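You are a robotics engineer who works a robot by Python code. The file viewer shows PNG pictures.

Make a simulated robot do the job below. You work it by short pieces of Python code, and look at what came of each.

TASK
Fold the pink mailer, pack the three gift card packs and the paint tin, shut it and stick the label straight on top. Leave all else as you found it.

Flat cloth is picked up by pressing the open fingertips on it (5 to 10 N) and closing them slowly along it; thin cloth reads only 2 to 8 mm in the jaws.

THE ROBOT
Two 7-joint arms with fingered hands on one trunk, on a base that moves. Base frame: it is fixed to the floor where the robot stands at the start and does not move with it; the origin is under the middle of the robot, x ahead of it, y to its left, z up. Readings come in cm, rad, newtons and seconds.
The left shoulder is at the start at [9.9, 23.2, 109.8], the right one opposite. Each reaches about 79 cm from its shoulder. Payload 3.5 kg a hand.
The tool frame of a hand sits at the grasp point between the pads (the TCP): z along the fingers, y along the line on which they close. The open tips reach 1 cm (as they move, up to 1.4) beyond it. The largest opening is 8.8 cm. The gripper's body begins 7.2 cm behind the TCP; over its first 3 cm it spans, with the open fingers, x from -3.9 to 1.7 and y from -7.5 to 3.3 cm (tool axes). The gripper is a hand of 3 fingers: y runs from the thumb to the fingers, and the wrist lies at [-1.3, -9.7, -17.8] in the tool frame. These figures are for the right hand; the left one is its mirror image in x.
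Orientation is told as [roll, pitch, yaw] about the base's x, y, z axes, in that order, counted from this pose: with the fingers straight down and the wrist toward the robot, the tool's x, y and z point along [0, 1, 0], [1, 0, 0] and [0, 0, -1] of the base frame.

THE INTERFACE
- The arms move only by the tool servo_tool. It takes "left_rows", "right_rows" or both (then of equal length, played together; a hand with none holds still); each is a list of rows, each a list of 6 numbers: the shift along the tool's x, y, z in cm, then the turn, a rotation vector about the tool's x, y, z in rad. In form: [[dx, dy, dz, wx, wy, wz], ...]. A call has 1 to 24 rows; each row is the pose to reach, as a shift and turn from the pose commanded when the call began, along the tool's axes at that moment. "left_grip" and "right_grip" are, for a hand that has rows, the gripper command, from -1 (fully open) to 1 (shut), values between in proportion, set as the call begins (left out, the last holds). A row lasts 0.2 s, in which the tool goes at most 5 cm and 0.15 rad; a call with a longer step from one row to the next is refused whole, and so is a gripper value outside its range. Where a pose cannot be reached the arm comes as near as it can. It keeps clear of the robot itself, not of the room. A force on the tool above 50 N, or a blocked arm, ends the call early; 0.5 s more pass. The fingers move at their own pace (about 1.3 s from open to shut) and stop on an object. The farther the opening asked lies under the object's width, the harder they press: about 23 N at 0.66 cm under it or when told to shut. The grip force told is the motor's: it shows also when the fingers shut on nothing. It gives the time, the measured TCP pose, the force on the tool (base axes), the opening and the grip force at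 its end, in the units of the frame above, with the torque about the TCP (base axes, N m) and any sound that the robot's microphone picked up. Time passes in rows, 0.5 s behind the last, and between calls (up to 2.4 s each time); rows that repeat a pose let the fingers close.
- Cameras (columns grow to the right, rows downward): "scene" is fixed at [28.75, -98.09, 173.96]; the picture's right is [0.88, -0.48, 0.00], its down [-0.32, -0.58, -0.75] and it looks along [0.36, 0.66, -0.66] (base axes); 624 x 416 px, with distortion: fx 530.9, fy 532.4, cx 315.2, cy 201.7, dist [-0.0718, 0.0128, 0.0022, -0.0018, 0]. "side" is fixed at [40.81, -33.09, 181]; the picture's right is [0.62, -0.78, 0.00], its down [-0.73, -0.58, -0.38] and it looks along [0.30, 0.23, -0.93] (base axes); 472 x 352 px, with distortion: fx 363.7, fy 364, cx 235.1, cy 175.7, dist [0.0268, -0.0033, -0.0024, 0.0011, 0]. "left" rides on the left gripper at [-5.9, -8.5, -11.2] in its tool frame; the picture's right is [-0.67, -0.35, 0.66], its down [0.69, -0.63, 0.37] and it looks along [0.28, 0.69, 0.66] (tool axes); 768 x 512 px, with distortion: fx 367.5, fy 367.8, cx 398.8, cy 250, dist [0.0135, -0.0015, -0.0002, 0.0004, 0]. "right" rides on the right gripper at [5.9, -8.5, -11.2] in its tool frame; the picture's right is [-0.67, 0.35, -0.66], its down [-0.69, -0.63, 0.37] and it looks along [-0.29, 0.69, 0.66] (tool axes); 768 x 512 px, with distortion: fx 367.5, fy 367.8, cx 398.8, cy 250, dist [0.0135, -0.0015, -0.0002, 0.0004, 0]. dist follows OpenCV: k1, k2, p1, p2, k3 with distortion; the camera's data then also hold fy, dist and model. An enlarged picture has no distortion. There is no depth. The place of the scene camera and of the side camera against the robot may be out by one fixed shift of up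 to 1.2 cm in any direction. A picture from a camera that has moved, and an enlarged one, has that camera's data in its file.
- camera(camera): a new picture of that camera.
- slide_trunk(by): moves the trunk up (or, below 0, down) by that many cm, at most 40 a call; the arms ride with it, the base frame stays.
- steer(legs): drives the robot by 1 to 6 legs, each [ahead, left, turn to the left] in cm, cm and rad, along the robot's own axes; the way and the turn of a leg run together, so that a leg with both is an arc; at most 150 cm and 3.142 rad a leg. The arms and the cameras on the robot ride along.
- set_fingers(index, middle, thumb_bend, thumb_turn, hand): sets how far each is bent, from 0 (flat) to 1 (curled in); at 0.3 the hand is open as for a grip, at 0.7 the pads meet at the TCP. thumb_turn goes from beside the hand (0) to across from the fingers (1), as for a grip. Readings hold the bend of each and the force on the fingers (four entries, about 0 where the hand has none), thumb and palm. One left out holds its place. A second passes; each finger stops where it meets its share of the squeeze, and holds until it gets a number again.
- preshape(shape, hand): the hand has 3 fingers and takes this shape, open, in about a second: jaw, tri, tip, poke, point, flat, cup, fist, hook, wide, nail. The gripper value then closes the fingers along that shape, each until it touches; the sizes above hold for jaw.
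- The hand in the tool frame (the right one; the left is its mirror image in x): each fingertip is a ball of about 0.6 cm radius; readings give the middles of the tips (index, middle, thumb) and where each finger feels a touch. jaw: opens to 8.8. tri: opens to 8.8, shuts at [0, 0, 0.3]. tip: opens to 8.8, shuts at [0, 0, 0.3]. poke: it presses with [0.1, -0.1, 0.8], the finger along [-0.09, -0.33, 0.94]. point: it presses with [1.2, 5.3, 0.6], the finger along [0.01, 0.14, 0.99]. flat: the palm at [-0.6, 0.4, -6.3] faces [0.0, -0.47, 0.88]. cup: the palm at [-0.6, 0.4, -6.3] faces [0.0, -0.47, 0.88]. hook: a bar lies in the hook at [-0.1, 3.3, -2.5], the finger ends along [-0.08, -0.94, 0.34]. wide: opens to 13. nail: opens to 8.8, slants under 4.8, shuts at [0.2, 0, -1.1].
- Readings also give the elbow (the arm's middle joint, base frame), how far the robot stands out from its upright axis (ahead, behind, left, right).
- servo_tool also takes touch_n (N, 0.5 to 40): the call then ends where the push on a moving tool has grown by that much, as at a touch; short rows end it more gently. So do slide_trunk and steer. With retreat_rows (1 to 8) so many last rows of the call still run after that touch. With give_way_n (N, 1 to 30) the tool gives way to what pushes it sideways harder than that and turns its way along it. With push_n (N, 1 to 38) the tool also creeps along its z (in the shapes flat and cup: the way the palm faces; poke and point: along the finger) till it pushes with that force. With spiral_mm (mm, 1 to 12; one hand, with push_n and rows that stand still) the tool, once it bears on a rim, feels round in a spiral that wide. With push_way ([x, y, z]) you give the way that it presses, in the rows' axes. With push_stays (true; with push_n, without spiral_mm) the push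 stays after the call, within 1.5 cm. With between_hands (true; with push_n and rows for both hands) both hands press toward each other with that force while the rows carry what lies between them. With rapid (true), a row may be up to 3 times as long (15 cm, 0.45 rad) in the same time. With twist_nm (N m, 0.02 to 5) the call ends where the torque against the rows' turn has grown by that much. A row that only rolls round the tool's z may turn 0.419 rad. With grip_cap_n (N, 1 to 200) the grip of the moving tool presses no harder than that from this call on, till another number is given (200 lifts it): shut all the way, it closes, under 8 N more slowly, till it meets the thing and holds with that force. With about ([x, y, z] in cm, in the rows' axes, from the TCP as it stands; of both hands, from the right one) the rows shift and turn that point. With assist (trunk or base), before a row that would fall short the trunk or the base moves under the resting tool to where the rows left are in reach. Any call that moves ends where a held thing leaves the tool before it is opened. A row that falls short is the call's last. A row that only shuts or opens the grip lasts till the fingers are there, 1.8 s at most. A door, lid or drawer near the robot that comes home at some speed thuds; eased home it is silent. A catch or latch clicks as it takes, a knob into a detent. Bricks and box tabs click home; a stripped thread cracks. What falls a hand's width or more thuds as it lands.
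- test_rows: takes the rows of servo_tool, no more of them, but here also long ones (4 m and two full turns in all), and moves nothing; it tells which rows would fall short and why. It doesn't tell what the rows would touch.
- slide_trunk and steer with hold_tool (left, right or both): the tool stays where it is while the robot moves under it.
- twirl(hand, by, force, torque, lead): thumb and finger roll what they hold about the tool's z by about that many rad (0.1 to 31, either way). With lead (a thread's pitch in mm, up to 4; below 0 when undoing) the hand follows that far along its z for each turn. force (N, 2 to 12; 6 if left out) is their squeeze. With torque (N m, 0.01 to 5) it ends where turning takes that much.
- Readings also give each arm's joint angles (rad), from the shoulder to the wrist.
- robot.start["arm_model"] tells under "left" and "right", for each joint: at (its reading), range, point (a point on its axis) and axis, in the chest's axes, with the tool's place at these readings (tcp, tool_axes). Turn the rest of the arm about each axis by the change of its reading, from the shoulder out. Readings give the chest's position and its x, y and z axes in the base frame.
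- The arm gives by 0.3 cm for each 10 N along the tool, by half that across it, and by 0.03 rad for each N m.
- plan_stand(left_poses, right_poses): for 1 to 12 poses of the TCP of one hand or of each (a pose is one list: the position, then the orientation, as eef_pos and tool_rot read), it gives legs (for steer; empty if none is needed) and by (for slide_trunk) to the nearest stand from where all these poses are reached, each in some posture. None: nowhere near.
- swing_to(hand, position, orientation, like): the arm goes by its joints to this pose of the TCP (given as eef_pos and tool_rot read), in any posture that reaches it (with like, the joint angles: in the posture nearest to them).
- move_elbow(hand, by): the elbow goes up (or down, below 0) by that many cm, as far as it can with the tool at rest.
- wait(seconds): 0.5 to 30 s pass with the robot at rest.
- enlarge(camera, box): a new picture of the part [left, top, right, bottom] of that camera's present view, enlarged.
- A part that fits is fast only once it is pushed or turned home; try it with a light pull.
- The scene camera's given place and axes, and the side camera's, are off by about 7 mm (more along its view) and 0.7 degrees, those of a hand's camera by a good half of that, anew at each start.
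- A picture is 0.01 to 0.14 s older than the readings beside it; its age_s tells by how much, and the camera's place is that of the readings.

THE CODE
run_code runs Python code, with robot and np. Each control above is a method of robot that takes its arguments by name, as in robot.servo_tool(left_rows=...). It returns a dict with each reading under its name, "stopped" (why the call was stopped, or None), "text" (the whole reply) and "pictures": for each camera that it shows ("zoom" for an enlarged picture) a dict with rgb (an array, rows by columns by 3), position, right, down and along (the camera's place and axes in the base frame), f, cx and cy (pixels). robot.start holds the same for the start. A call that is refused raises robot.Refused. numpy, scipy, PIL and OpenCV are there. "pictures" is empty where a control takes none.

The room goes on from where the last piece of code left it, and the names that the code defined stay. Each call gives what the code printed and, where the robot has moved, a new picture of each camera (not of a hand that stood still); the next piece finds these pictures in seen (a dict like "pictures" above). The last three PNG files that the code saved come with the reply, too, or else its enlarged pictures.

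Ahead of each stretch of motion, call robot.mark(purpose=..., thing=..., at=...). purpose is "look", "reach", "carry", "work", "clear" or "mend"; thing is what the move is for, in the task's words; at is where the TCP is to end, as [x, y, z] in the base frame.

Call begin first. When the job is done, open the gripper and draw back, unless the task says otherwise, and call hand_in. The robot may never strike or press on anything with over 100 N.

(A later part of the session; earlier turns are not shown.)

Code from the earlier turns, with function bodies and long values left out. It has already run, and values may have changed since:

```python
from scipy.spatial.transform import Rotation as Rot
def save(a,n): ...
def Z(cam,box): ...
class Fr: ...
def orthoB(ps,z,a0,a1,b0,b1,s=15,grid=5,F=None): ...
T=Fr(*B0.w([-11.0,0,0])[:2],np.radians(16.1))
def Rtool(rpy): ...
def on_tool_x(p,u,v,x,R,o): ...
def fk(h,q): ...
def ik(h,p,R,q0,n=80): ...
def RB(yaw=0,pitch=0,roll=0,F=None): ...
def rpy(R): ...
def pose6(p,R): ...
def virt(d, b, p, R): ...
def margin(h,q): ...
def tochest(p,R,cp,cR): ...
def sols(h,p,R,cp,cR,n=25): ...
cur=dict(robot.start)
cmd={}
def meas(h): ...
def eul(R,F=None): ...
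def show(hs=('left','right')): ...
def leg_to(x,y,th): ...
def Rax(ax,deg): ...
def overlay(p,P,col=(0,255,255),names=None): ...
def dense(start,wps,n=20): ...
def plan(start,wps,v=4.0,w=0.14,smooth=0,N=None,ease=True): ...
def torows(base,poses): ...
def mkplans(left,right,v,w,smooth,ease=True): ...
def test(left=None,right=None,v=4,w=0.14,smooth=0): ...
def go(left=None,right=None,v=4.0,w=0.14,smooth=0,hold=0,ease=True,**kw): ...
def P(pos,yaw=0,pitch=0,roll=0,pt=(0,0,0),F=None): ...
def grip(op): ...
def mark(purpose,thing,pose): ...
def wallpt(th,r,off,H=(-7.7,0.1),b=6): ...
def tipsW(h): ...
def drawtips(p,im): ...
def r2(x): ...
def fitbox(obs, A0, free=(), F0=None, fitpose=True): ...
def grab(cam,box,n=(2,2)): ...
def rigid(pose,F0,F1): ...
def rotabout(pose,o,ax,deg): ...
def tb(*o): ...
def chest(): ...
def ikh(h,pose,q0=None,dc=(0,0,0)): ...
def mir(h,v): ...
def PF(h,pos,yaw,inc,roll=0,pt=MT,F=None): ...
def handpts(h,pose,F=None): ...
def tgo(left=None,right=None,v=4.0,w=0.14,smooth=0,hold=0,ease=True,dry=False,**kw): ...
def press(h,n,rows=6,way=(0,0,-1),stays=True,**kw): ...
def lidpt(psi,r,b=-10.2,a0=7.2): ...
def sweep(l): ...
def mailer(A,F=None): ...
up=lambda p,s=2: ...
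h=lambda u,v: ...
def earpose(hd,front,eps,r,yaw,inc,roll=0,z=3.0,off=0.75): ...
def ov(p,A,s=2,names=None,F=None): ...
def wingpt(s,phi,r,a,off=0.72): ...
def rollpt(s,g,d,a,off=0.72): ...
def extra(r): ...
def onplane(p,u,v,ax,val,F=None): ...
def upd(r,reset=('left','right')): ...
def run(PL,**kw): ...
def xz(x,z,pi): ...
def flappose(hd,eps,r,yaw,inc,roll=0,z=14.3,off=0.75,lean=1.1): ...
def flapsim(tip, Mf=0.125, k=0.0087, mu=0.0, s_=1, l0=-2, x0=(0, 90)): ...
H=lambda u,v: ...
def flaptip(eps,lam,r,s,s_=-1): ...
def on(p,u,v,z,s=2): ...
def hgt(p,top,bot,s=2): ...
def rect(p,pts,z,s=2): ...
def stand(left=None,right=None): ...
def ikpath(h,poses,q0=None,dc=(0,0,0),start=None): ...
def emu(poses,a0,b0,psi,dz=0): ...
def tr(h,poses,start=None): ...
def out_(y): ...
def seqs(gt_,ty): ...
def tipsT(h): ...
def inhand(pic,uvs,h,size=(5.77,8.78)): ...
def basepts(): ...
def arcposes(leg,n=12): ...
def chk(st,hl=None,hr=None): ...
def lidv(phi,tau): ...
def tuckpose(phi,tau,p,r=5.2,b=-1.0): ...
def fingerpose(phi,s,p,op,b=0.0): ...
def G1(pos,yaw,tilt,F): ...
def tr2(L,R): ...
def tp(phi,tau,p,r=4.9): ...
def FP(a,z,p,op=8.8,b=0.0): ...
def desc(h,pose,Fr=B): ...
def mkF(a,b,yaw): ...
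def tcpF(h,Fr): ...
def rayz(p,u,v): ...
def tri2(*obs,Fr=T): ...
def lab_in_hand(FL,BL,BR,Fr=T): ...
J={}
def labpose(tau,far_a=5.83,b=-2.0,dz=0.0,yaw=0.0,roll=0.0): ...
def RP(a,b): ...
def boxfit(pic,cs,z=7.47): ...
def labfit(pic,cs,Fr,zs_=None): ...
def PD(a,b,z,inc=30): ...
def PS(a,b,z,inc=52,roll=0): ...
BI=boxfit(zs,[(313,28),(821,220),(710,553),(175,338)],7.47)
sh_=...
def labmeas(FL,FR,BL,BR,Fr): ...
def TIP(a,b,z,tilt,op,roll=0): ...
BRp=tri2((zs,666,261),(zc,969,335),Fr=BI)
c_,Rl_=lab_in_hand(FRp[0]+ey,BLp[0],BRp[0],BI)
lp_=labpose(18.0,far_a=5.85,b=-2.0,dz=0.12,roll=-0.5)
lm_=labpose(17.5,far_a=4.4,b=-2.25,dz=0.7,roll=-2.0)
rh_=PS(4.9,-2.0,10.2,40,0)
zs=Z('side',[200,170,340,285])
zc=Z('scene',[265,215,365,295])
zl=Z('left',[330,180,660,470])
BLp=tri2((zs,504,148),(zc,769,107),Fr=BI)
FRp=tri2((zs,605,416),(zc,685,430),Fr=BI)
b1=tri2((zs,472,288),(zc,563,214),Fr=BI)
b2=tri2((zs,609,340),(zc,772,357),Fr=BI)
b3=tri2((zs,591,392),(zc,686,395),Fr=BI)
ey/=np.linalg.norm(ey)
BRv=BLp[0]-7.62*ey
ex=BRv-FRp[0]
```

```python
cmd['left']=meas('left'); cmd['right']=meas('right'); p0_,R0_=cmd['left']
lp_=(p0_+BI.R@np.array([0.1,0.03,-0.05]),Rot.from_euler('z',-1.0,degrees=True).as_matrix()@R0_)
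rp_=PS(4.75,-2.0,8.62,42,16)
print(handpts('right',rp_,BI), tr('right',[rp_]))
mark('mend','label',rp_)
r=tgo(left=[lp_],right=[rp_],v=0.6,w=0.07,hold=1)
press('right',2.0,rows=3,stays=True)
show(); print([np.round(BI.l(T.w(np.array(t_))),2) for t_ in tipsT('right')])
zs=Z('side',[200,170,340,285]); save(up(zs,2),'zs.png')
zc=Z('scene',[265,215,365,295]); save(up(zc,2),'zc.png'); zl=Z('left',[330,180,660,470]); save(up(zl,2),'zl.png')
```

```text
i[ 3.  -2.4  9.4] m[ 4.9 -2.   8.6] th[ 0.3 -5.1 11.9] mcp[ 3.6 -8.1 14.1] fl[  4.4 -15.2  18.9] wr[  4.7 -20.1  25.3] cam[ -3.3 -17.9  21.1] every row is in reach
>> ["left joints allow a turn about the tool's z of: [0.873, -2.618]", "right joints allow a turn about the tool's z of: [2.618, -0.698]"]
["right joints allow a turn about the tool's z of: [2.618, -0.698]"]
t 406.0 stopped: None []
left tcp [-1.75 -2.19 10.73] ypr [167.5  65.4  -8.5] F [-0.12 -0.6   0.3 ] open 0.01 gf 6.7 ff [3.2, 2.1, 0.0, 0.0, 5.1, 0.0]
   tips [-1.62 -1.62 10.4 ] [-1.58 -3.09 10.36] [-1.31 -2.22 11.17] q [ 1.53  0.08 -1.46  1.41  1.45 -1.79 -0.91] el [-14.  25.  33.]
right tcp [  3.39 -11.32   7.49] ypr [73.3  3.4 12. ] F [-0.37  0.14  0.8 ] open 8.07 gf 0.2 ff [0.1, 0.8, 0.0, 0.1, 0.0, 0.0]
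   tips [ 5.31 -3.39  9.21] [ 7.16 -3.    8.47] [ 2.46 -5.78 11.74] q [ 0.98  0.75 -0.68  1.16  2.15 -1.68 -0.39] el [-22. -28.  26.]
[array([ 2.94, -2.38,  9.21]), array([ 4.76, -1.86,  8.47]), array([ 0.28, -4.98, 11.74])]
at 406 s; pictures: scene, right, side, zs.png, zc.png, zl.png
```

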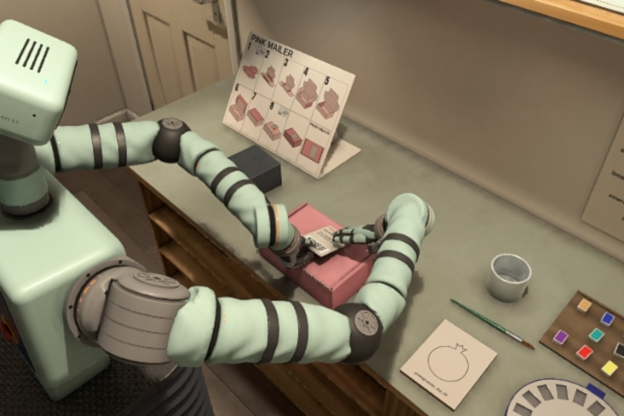

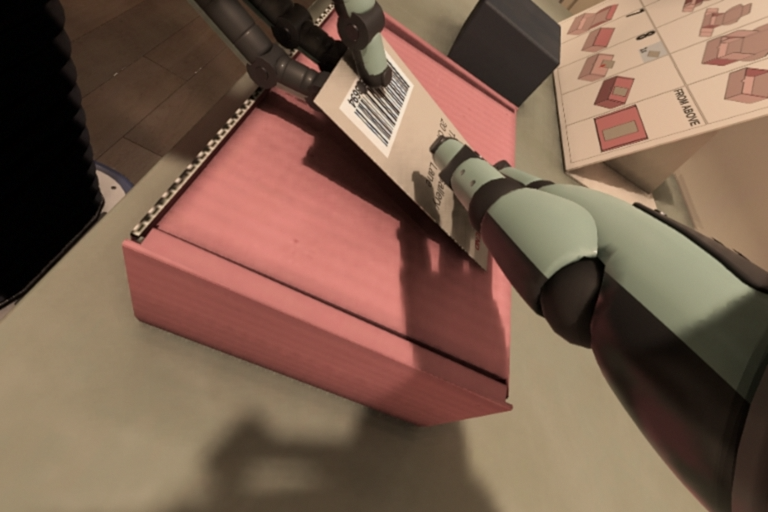

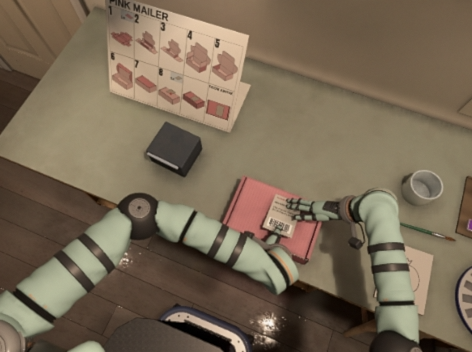

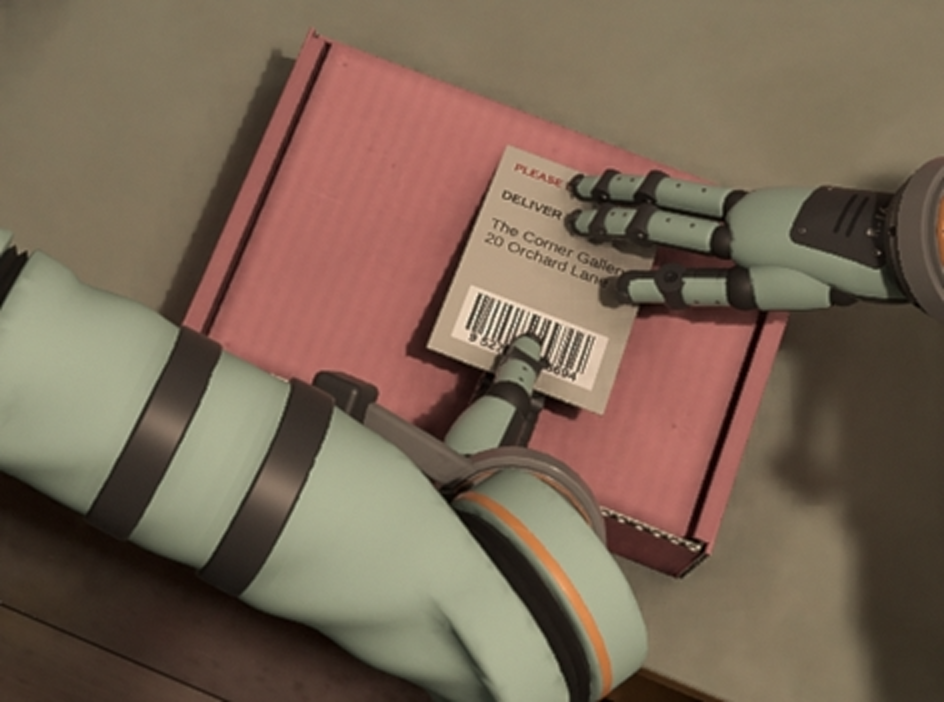

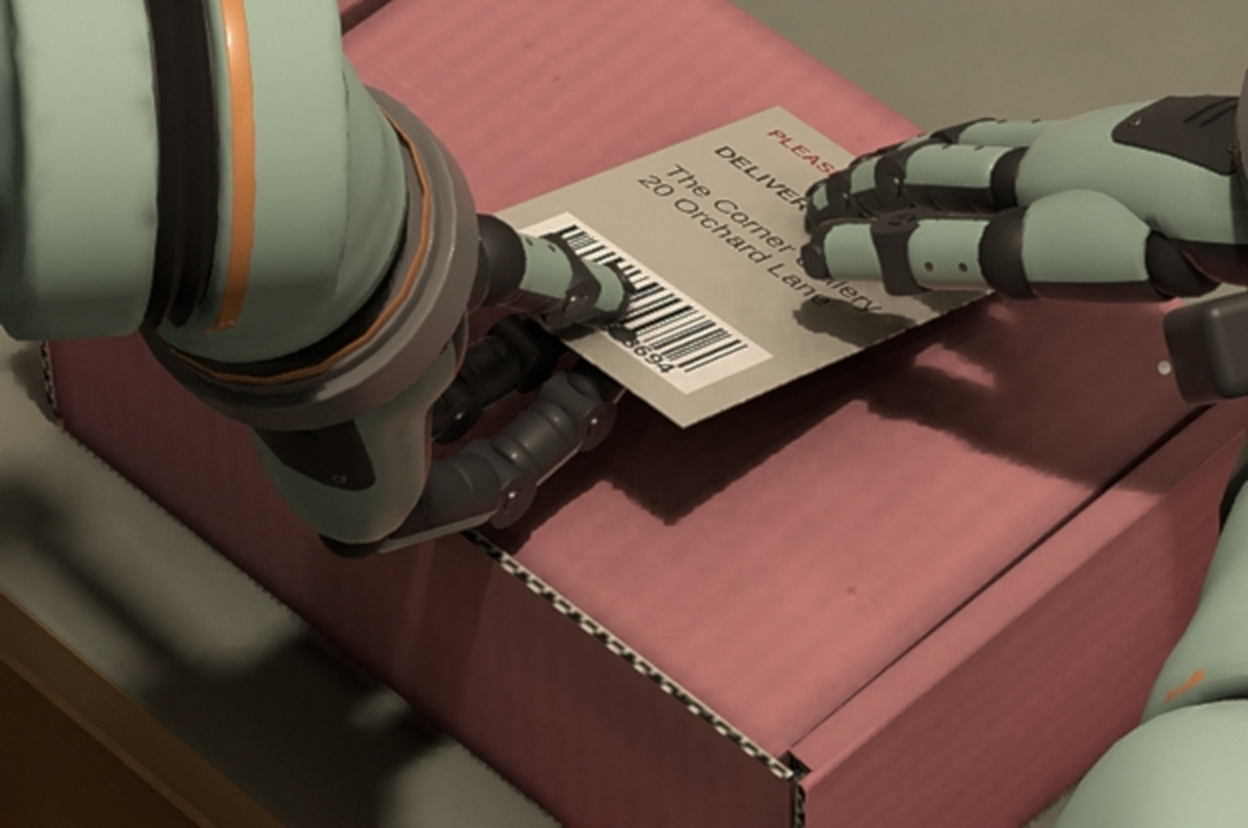

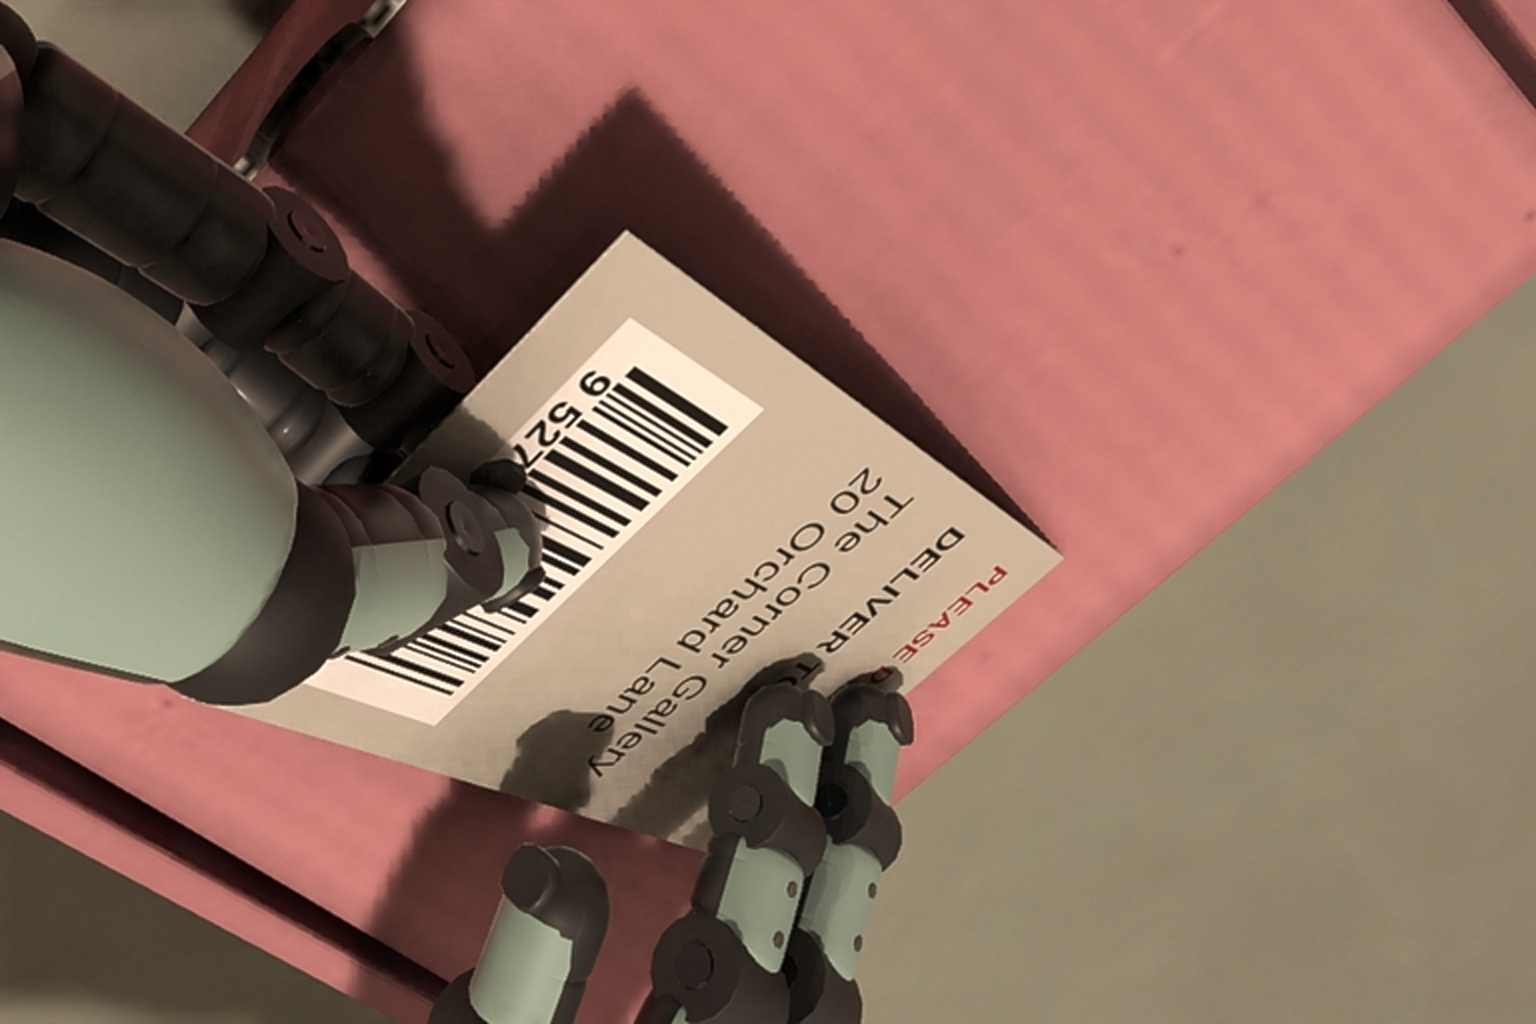

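```python
BLp=tri2((zs,508,146),(zc,778,105),Fr=BI); FRp=tri2((zs,603,414),(zc,683,428),Fr=BI)
b1=tri2((zs,473,285),(zc,567,211),Fr=BI); b2=tri2((zs,608,338),(zc,774,355),Fr=BI)
ey=b1[0]-b2[0]; ey/=np.linalg.norm(ey); BRv=BLp[0]-7.62*ey; ex=BRv-FRp[0]
yawl=np.degrees(np.arctan2(ex[1],ex[0])); far=(BLp[0]+BRv)/2
print('far mid',far,'yaw',yawl,'yaw short',np.degrees(np.arctan2(-ey[0],ey[1])))
if abs(yawl)<1.2 and abs(far[0]-5.83)<0.35 and abs(far[1]+2)<0.35:
    cmd['left']=meas('left'); p0_,R0_=cmd['left']
    seq_=[sh_(0,0.1),sh_(0,0.2),sh_(0,0.2),sh_(-0.3,0.2),sh_(-0.8,0.2),sh_(-1.4,0.2),sh_(-2.1,0.2),sh_(-3.2,0.4),sh_(-4.6,0.8),sh_(-5.6,1.2)]
    mark('clear','label',seq_[-1])
    r=run({'left':seq_},lg=grip(1.5))
    show()
    zs=Z('side',[200,170,340,285]); save(up(zs,2),'zs.png')
    zc=Z('scene',[265,215,365,295]); save(up(zc,2),'zc.png'); zl=Z('left',[330,180,660,470]); save(up(zl,2),'zl.png')
```

```text
far mid [ 5.82 -2.    7.56] yaw -0.1406149787317841 yaw short 0.6548635719110459
>> ["left joints allow a turn about the tool's z of: [0.873, -2.967]"]
t 409.5 stopped: None []
left tcp [-7.36 -1.79 11.89] ypr [167.5  65.4  -8.5] F [ 0.43 -0.27 -1.5 ] open 1.31 gf 0.1 ff [0.1, 0.0, 0.1, 0.0, 0.1, 0.1]
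   tips [-7.63 -1.17 10.5 ] [-7.63 -2.53 10.51] [-6.53 -1.93 12.98] q [ 1.57  0.08 -1.48  1.6   1.55 -1.93 -0.67] el [-14.  25.  33.]
right tcp [  3.41 -11.3    7.25] ypr [73.4  3.4 12. ] F [-0.21  0.29  0.8 ] open 8.07 gf 0.1 ff [0.1, 0.2, 0.1, 0.0, 0.0, 0.1]
   tips [ 5.32 -3.37  8.96] [ 7.17 -2.97  8.22] [ 2.48 -5.76 11.5 ] q [ 0.97  0.75 -0.68  1.15  2.15 -1.67 -0.39] el [-22. -28.  26.]
at 409 s; pictures: scene, left, side, zs.png, zc.png, zl.png
```

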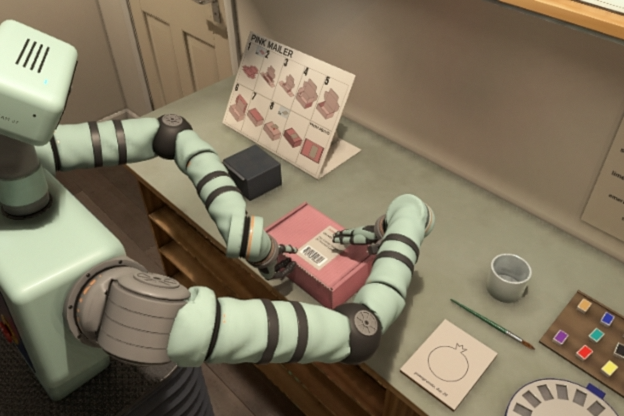

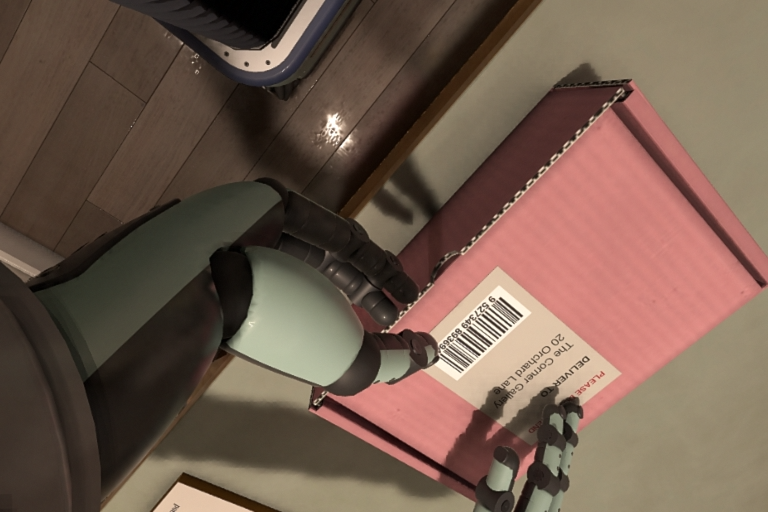

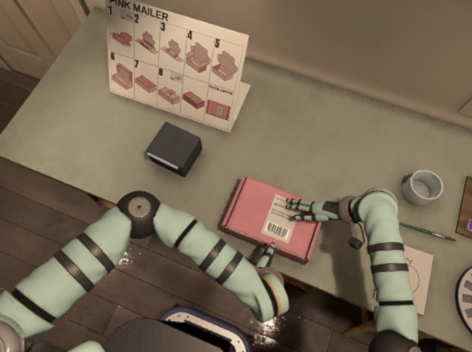

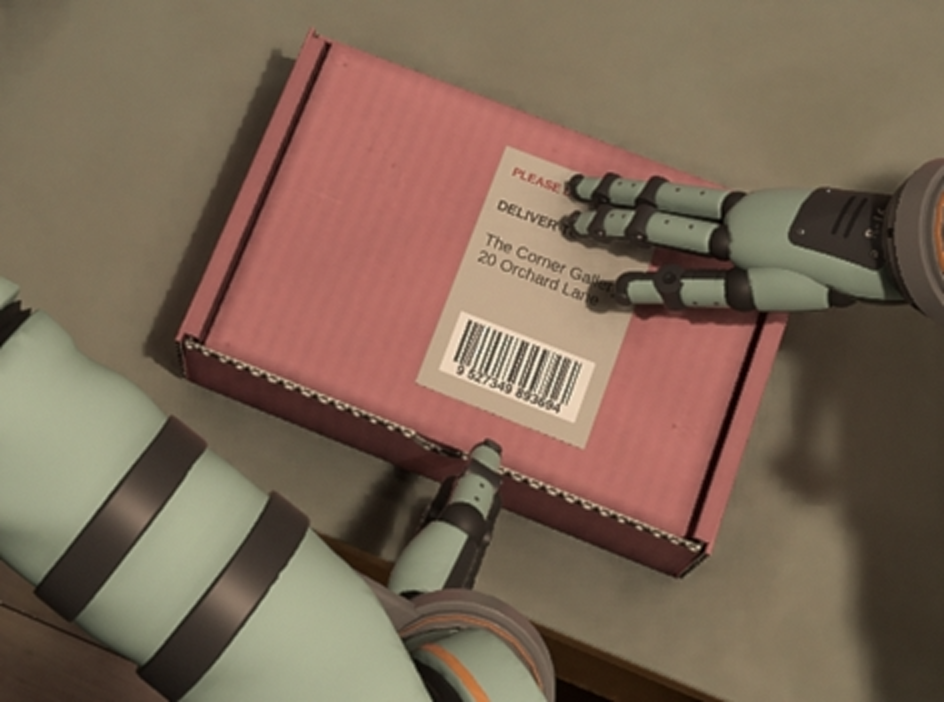

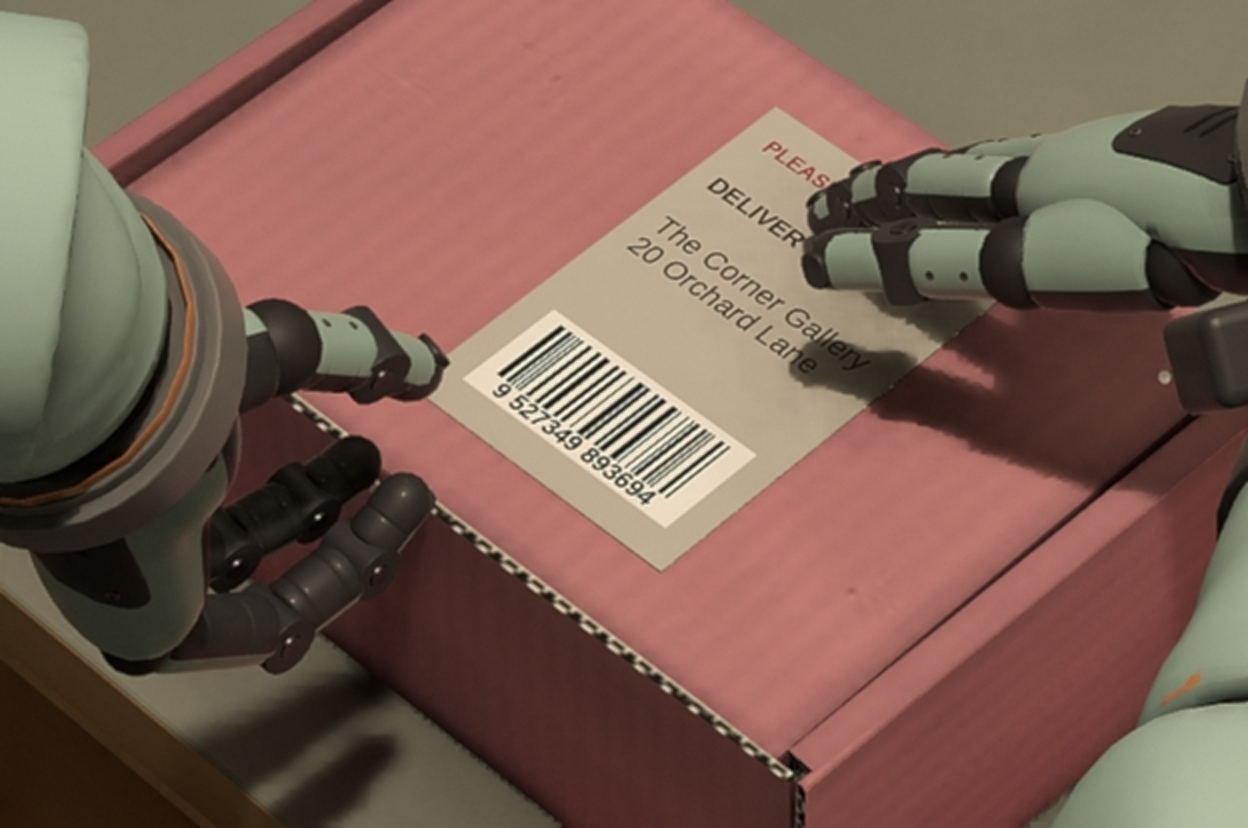

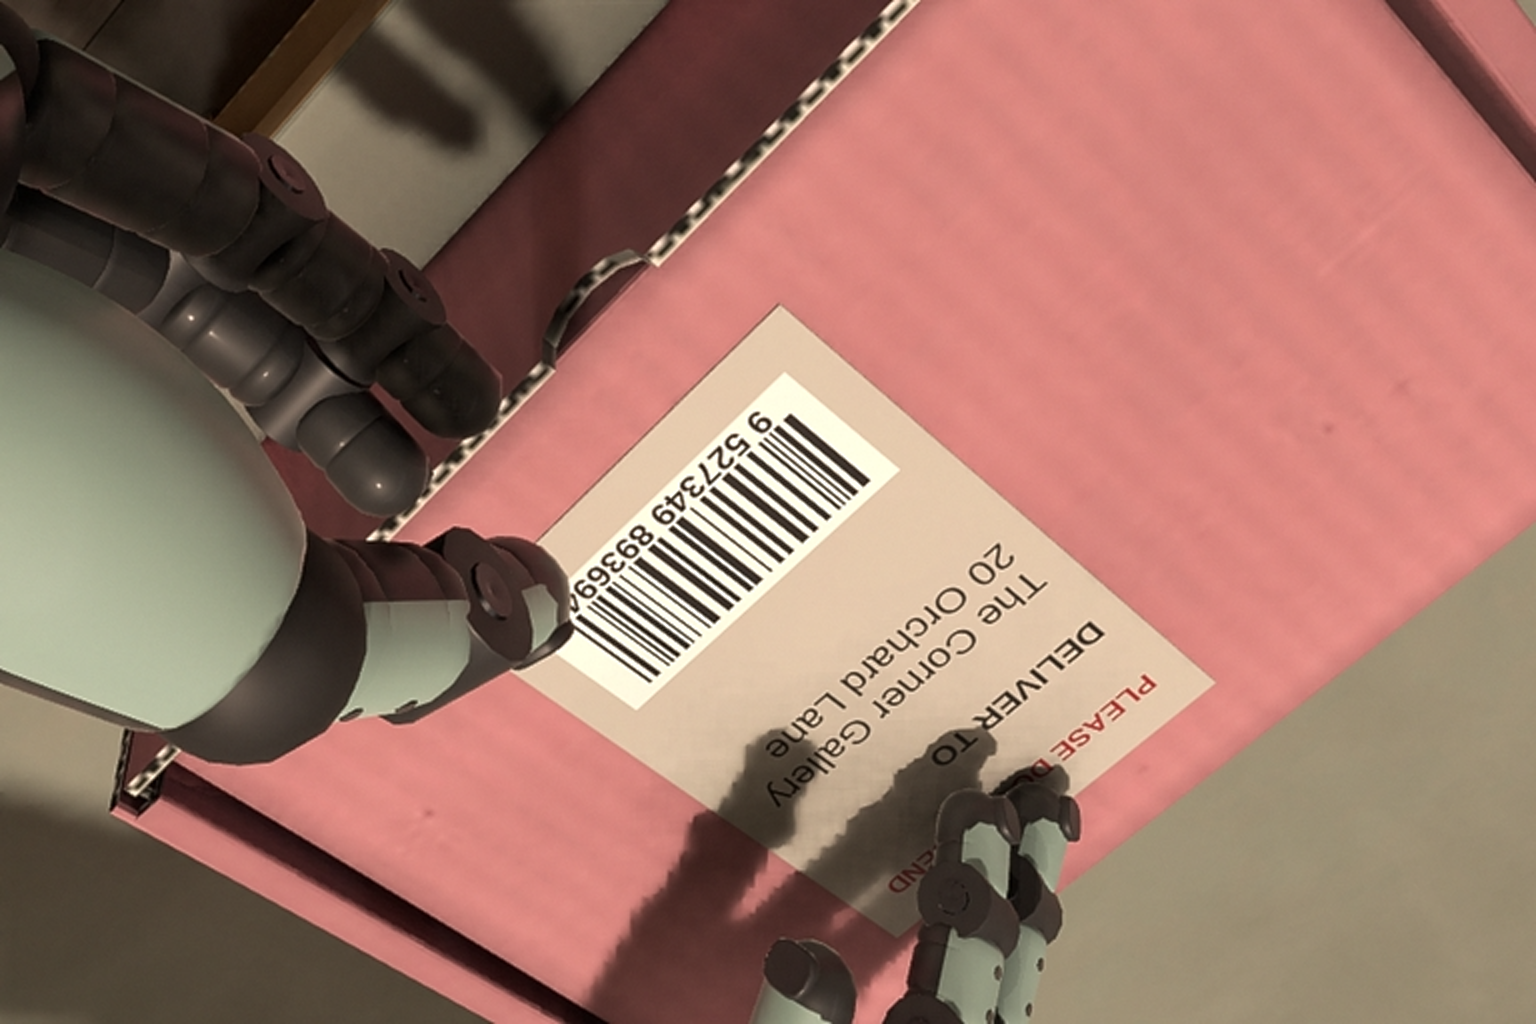

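```python
labfit(zs,[(507,146),(None,None),(584,448),(415,381)],BI)
cmd['left']=meas('left'); cmd['right']=meas('right')
def zl_(a): return 7.22+0.034*a+0.62
def DAB(a,b,dz): return PS(a,b,zl_(a)+dz,52,0)
Lp_=[G1([-12.5,2,15],0,26,BI),G1([-14,16,18],-5,27,BI)]
Rp_=[PS(4.5,-2.0,9.6,44,12),DAB(0.1,-2.0,1.7),DAB(0.1,-2.0,0.25)]
if tgo(left=Lp_,right=Rp_,v=3.0,w=0.1,smooth=0,dry=True):
    mark('work','label',Rp_[-1])
    r=tgo(left=Lp_,right=Rp_,v=3.0,w=0.1,smooth=0,lg=-1)
    press('right',11,rows=10,stays=False)
    show(); print([np.round(BI.l(T.w(np.array(t_))),2) for t_ in tipsT('right')])
    zs=Z('side',[200,170,340,285]); save(up(zs,2),'zs.png')
```

```text
label [array([5.81, 1.86]), None, array([-5.54, -5.75]), array([-5.55,  1.89])]
 centre [ 0.14 -1.94]
 yaw long -0.15
 yaw short 0.13
8 rows; every row is in reach
>> ["left joints allow a turn about the tool's z of: [1.745, -0.698]", "right joints allow a turn about the tool's z of: [3.142, -3.665]"]
["right joints allow a turn about the tool's z of: [3.142, -3.665]"]
t 414.2 stopped: None []
left tcp [-10.52  16.21  18.09] ypr [170.5  63.3  -0.1] F [-0.46  0.49  0.7 ] open 7.99 gf 0.1 ff [0.0, 0.1, 0.0, 0.1, 0.0, 0.0]
   tips [-12.52  17.1   13.4 ] [-12.63  15.71  13.49] [-8.21 15.8  22.48] q [ 1.52  0.74 -1.41  2.4   1.63 -1.95 -0.62] el [-12.  44.  39.]
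right tcp [  0.65 -11.58   7.51] ypr [83.3 10.2 -0.7] F [-0.56 -2.35 11.1 ] open 8.07 gf 0.1 ff [0.0, 10.8, 0.0, 0.1, 0.0, 0.0]
   tips [ 0.7  -3.26  8.1 ] [ 2.66 -2.51  7.75] [-2.12 -5.82 10.49] q [ 0.89  0.84 -0.7   1.47  1.96 -1.63 -0.44] el [-25. -31.  26.]
[array([-1.66, -2.6 ,  8.1 ]), array([ 0.23, -1.7 ,  7.75]), array([-4.29, -5.37, 10.49])]
at 414 s; pictures: scene, right, left, side, zs.png
```

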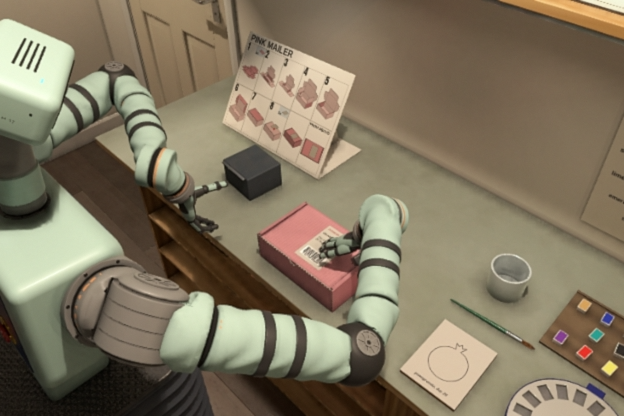

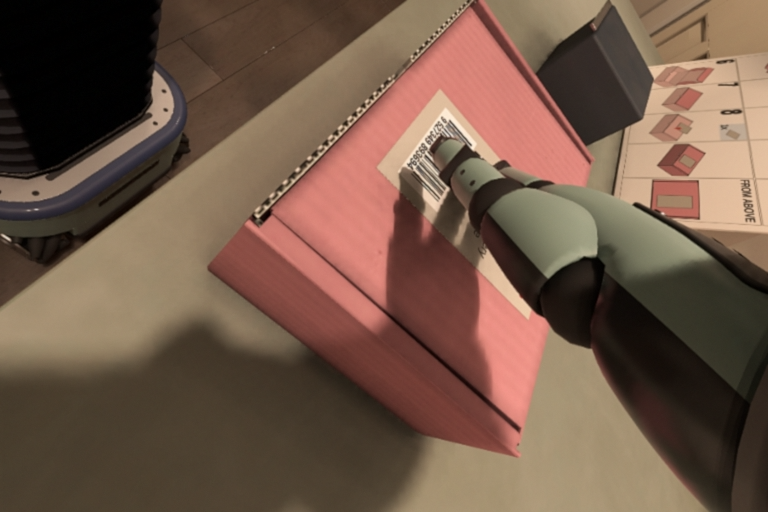

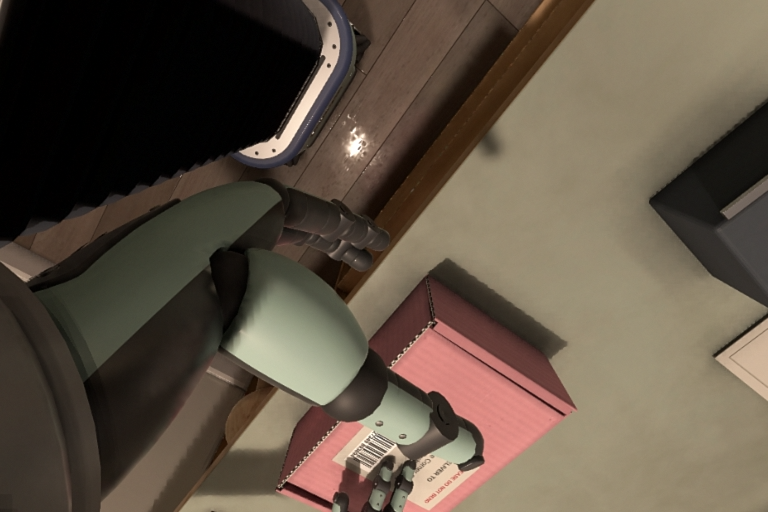

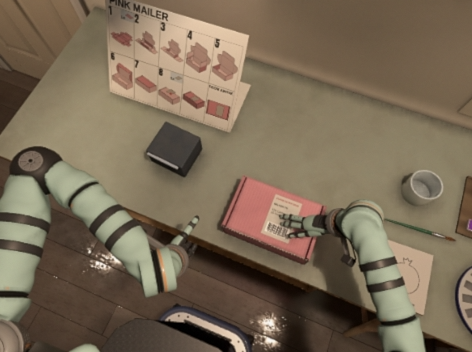

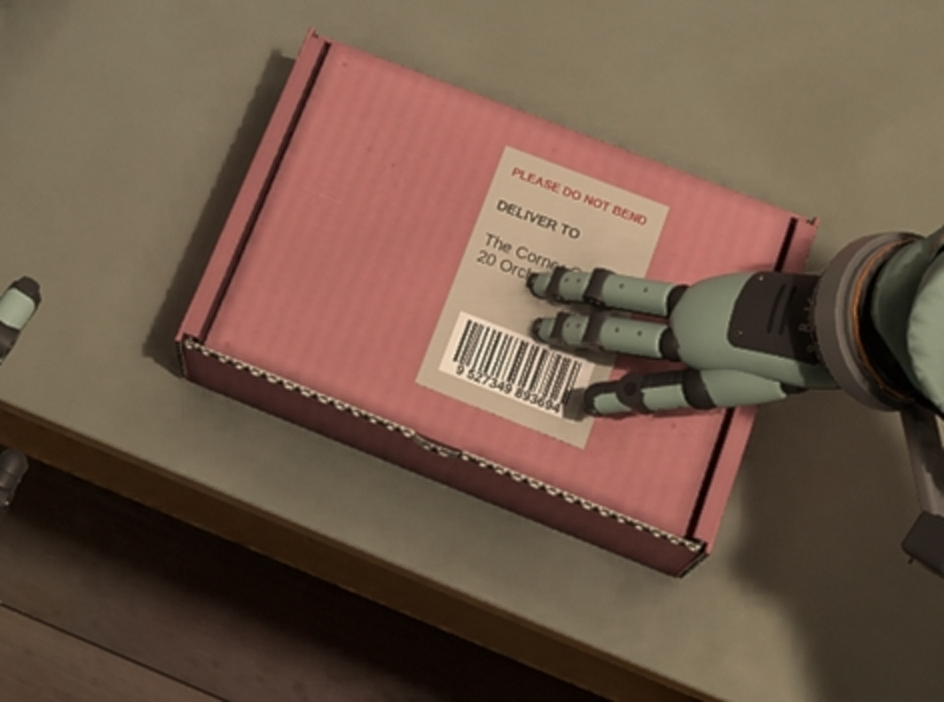

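```python
prev=(0.1,-2.0)
for a_,b_ in ((-3.4,-0.3),(3.7,-0.3),(3.7,-4.2),(-3.4,-4.2)):
    cmd['right']=meas('right')
    Rp_=[DAB(prev[0],prev[1]+0.1,1.5),DAB(a_,b_,1.7),DAB(a_,b_,0.7)]
    mark('work','label',DAB(a_,b_,0))
    r=tgo(right=Rp_,v=2.2,w=0.1,smooth=0)
    f0=cur['right_force'][2]
    press('right',9,rows=6,stays=False)
    print((a_,b_),'free F',f0,'F',cur['right_force'],np.round(BI.l(T.w(np.array(tipsT('right')[1]))),2),cur['stopped'])
    prev=(a_,b_)
    if cur['stopped']: break
show(['right'])
zs=Z('side',[200,170,340,285]); save(up(zs,2),'zs.png')
```

```text
>> ["right joints allow a turn about the tool's z of: [2.793, -3.84]"]
["right joints allow a turn about the tool's z of: [2.094, -3.84]"]
(-3.4, -0.3) free F 2.5 F [-0.3, -2.8, 8.0] [-3.32 -0.17  7.64] None
>> ["right joints allow a turn about the tool's z of: [3.316, -1.047]"]
["right joints allow a turn about the tool's z of: [3.316, -1.047]"]
(3.7, -0.3) free F 0.1 F [0.3, -2.2, 6.7] [3.79 0.07 7.87] None
>> ["right joints allow a turn about the tool's z of: [3.491, -1.047]"]
["right joints allow a turn about the tool's z of: [3.491, -1.047]"]
(3.7, -4.2) free F 0.4 F [1.1, -2.5, 7.3] [ 3.75 -3.83  7.86] None
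>> ["right joints allow a turn about the tool's z of: [2.094, -3.84]"]
["right joints allow a turn about the tool's z of: [2.269, -3.84]"]
(-3.4, -4.2) free F -0.5 F [0.6, -3.2, 7.2] [-3.29 -3.91  7.63] None
t 427.8 stopped: None []
right tcp [ -2.9  -13.57   7.71] ypr [83.7 11.9 -0.1] F [-0.56 -3.21  7.2 ] open 8.07 gf 0.1 ff [0.0, 7.1, 0.0, 0.0, 0.1, 0.1]
   tips [-2.88 -5.24  8.07] [-1.01 -4.44  7.63] [-5.65 -7.75 10.56] q [ 0.83  0.95 -0.7   1.63  1.98 -1.61 -0.39] el [-28. -34.  27.]
at 428 s; pictures: scene, right, side, zs.png
```

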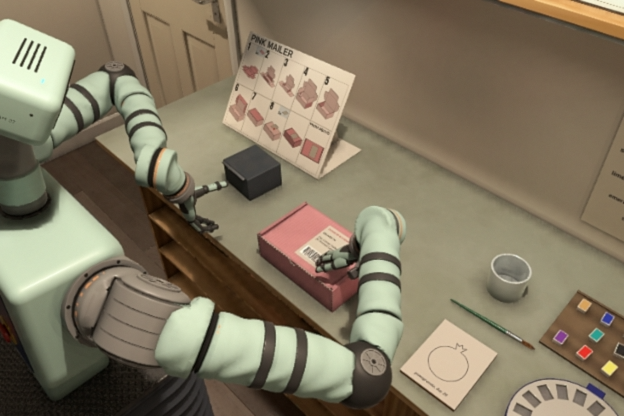

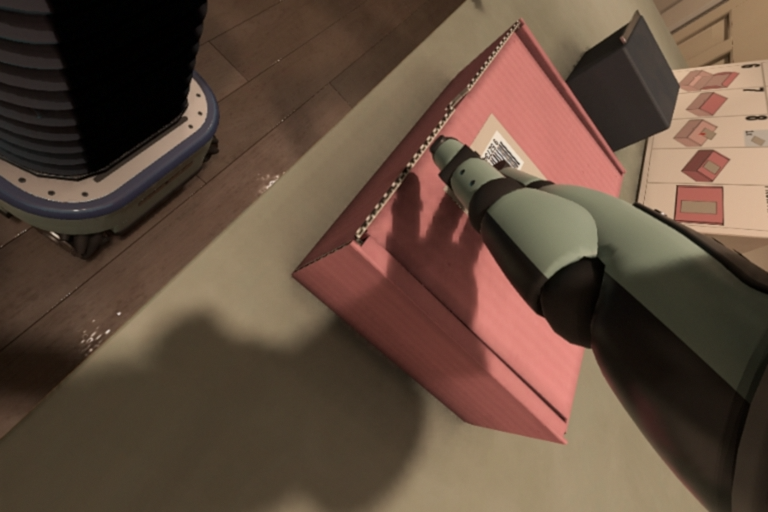

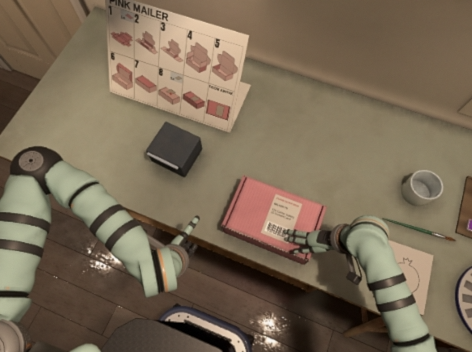

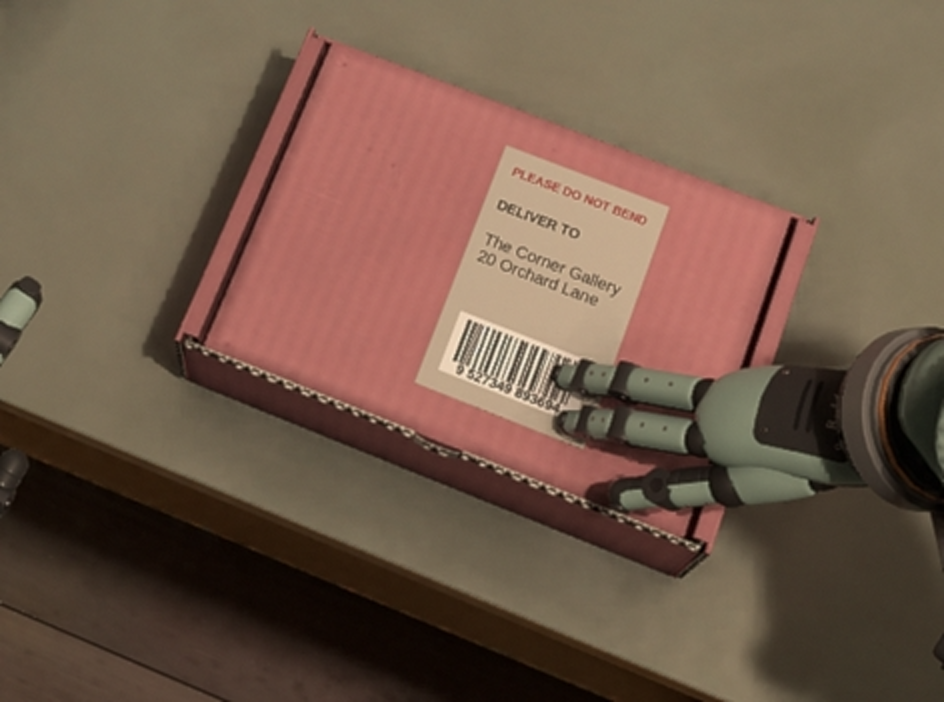

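```python
cmd['right']=meas('right')
Rp_=[DAB(-3.4,-4.1,1.5),PS(1.2,-2.2,zl_(1.2)+1.9,66,0),PS(1.2,-2.2,zl_(1.2)+0.8,66,0)]
if tgo(right=Rp_,v=2.2,w=0.12,dry=True):
    mark('work','label',PS(1.2,-2.2,zl_(1.2),66,0))
    r=tgo(right=Rp_,v=2.2,w=0.12)
    print(cur['right_force'],np.round(BI.l(T.w(np.array(tipsT('right')[1]))),2))
    press('right',21,rows=14,stays=False)
    show(['right']); print([np.round(BI.l(T.w(np.array(t_))),2) for t_ in tipsT('right')])
    zs=Z('side',[200,170,340,285]); save(up(zs,2),'zs.png')
    zc=Z('scene',[250,195,370,315]); save(up(zc,2),'zc.png')
```

```text
5 rows; every row is in reach
>> ["right joints allow a turn about the tool's z of: [2.094, -1.222]"]
[0.3, 0.1, -0.3] [ 1.39 -2.27  8.09]
["right joints allow a turn about the tool's z of: [2.094, -1.396]"]
t 434.8 stopped: None []
right tcp [  1.86 -11.56   9.89] ypr [83.2 24.1 -0.3] F [-1.53 -7.22 21.  ] open 8.07 gf 0.1 ff [0.0, 20.7, 0.0, 0.0, 0.1, 0.1]
   tips [ 1.94 -3.34  8.48] [ 3.73 -2.83  7.82] [-0.8  -5.24 11.5 ] q [ 1.09  0.81 -0.87  1.43  1.94 -1.78 -0.23] el [-21. -29.  29.]
[array([-0.42, -2.59,  8.48]), array([ 1.33, -1.94,  7.82]), array([-3.02, -4.69, 11.5 ])]
at 435 s; pictures: scene, right, side, zs.png, zc.png
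```

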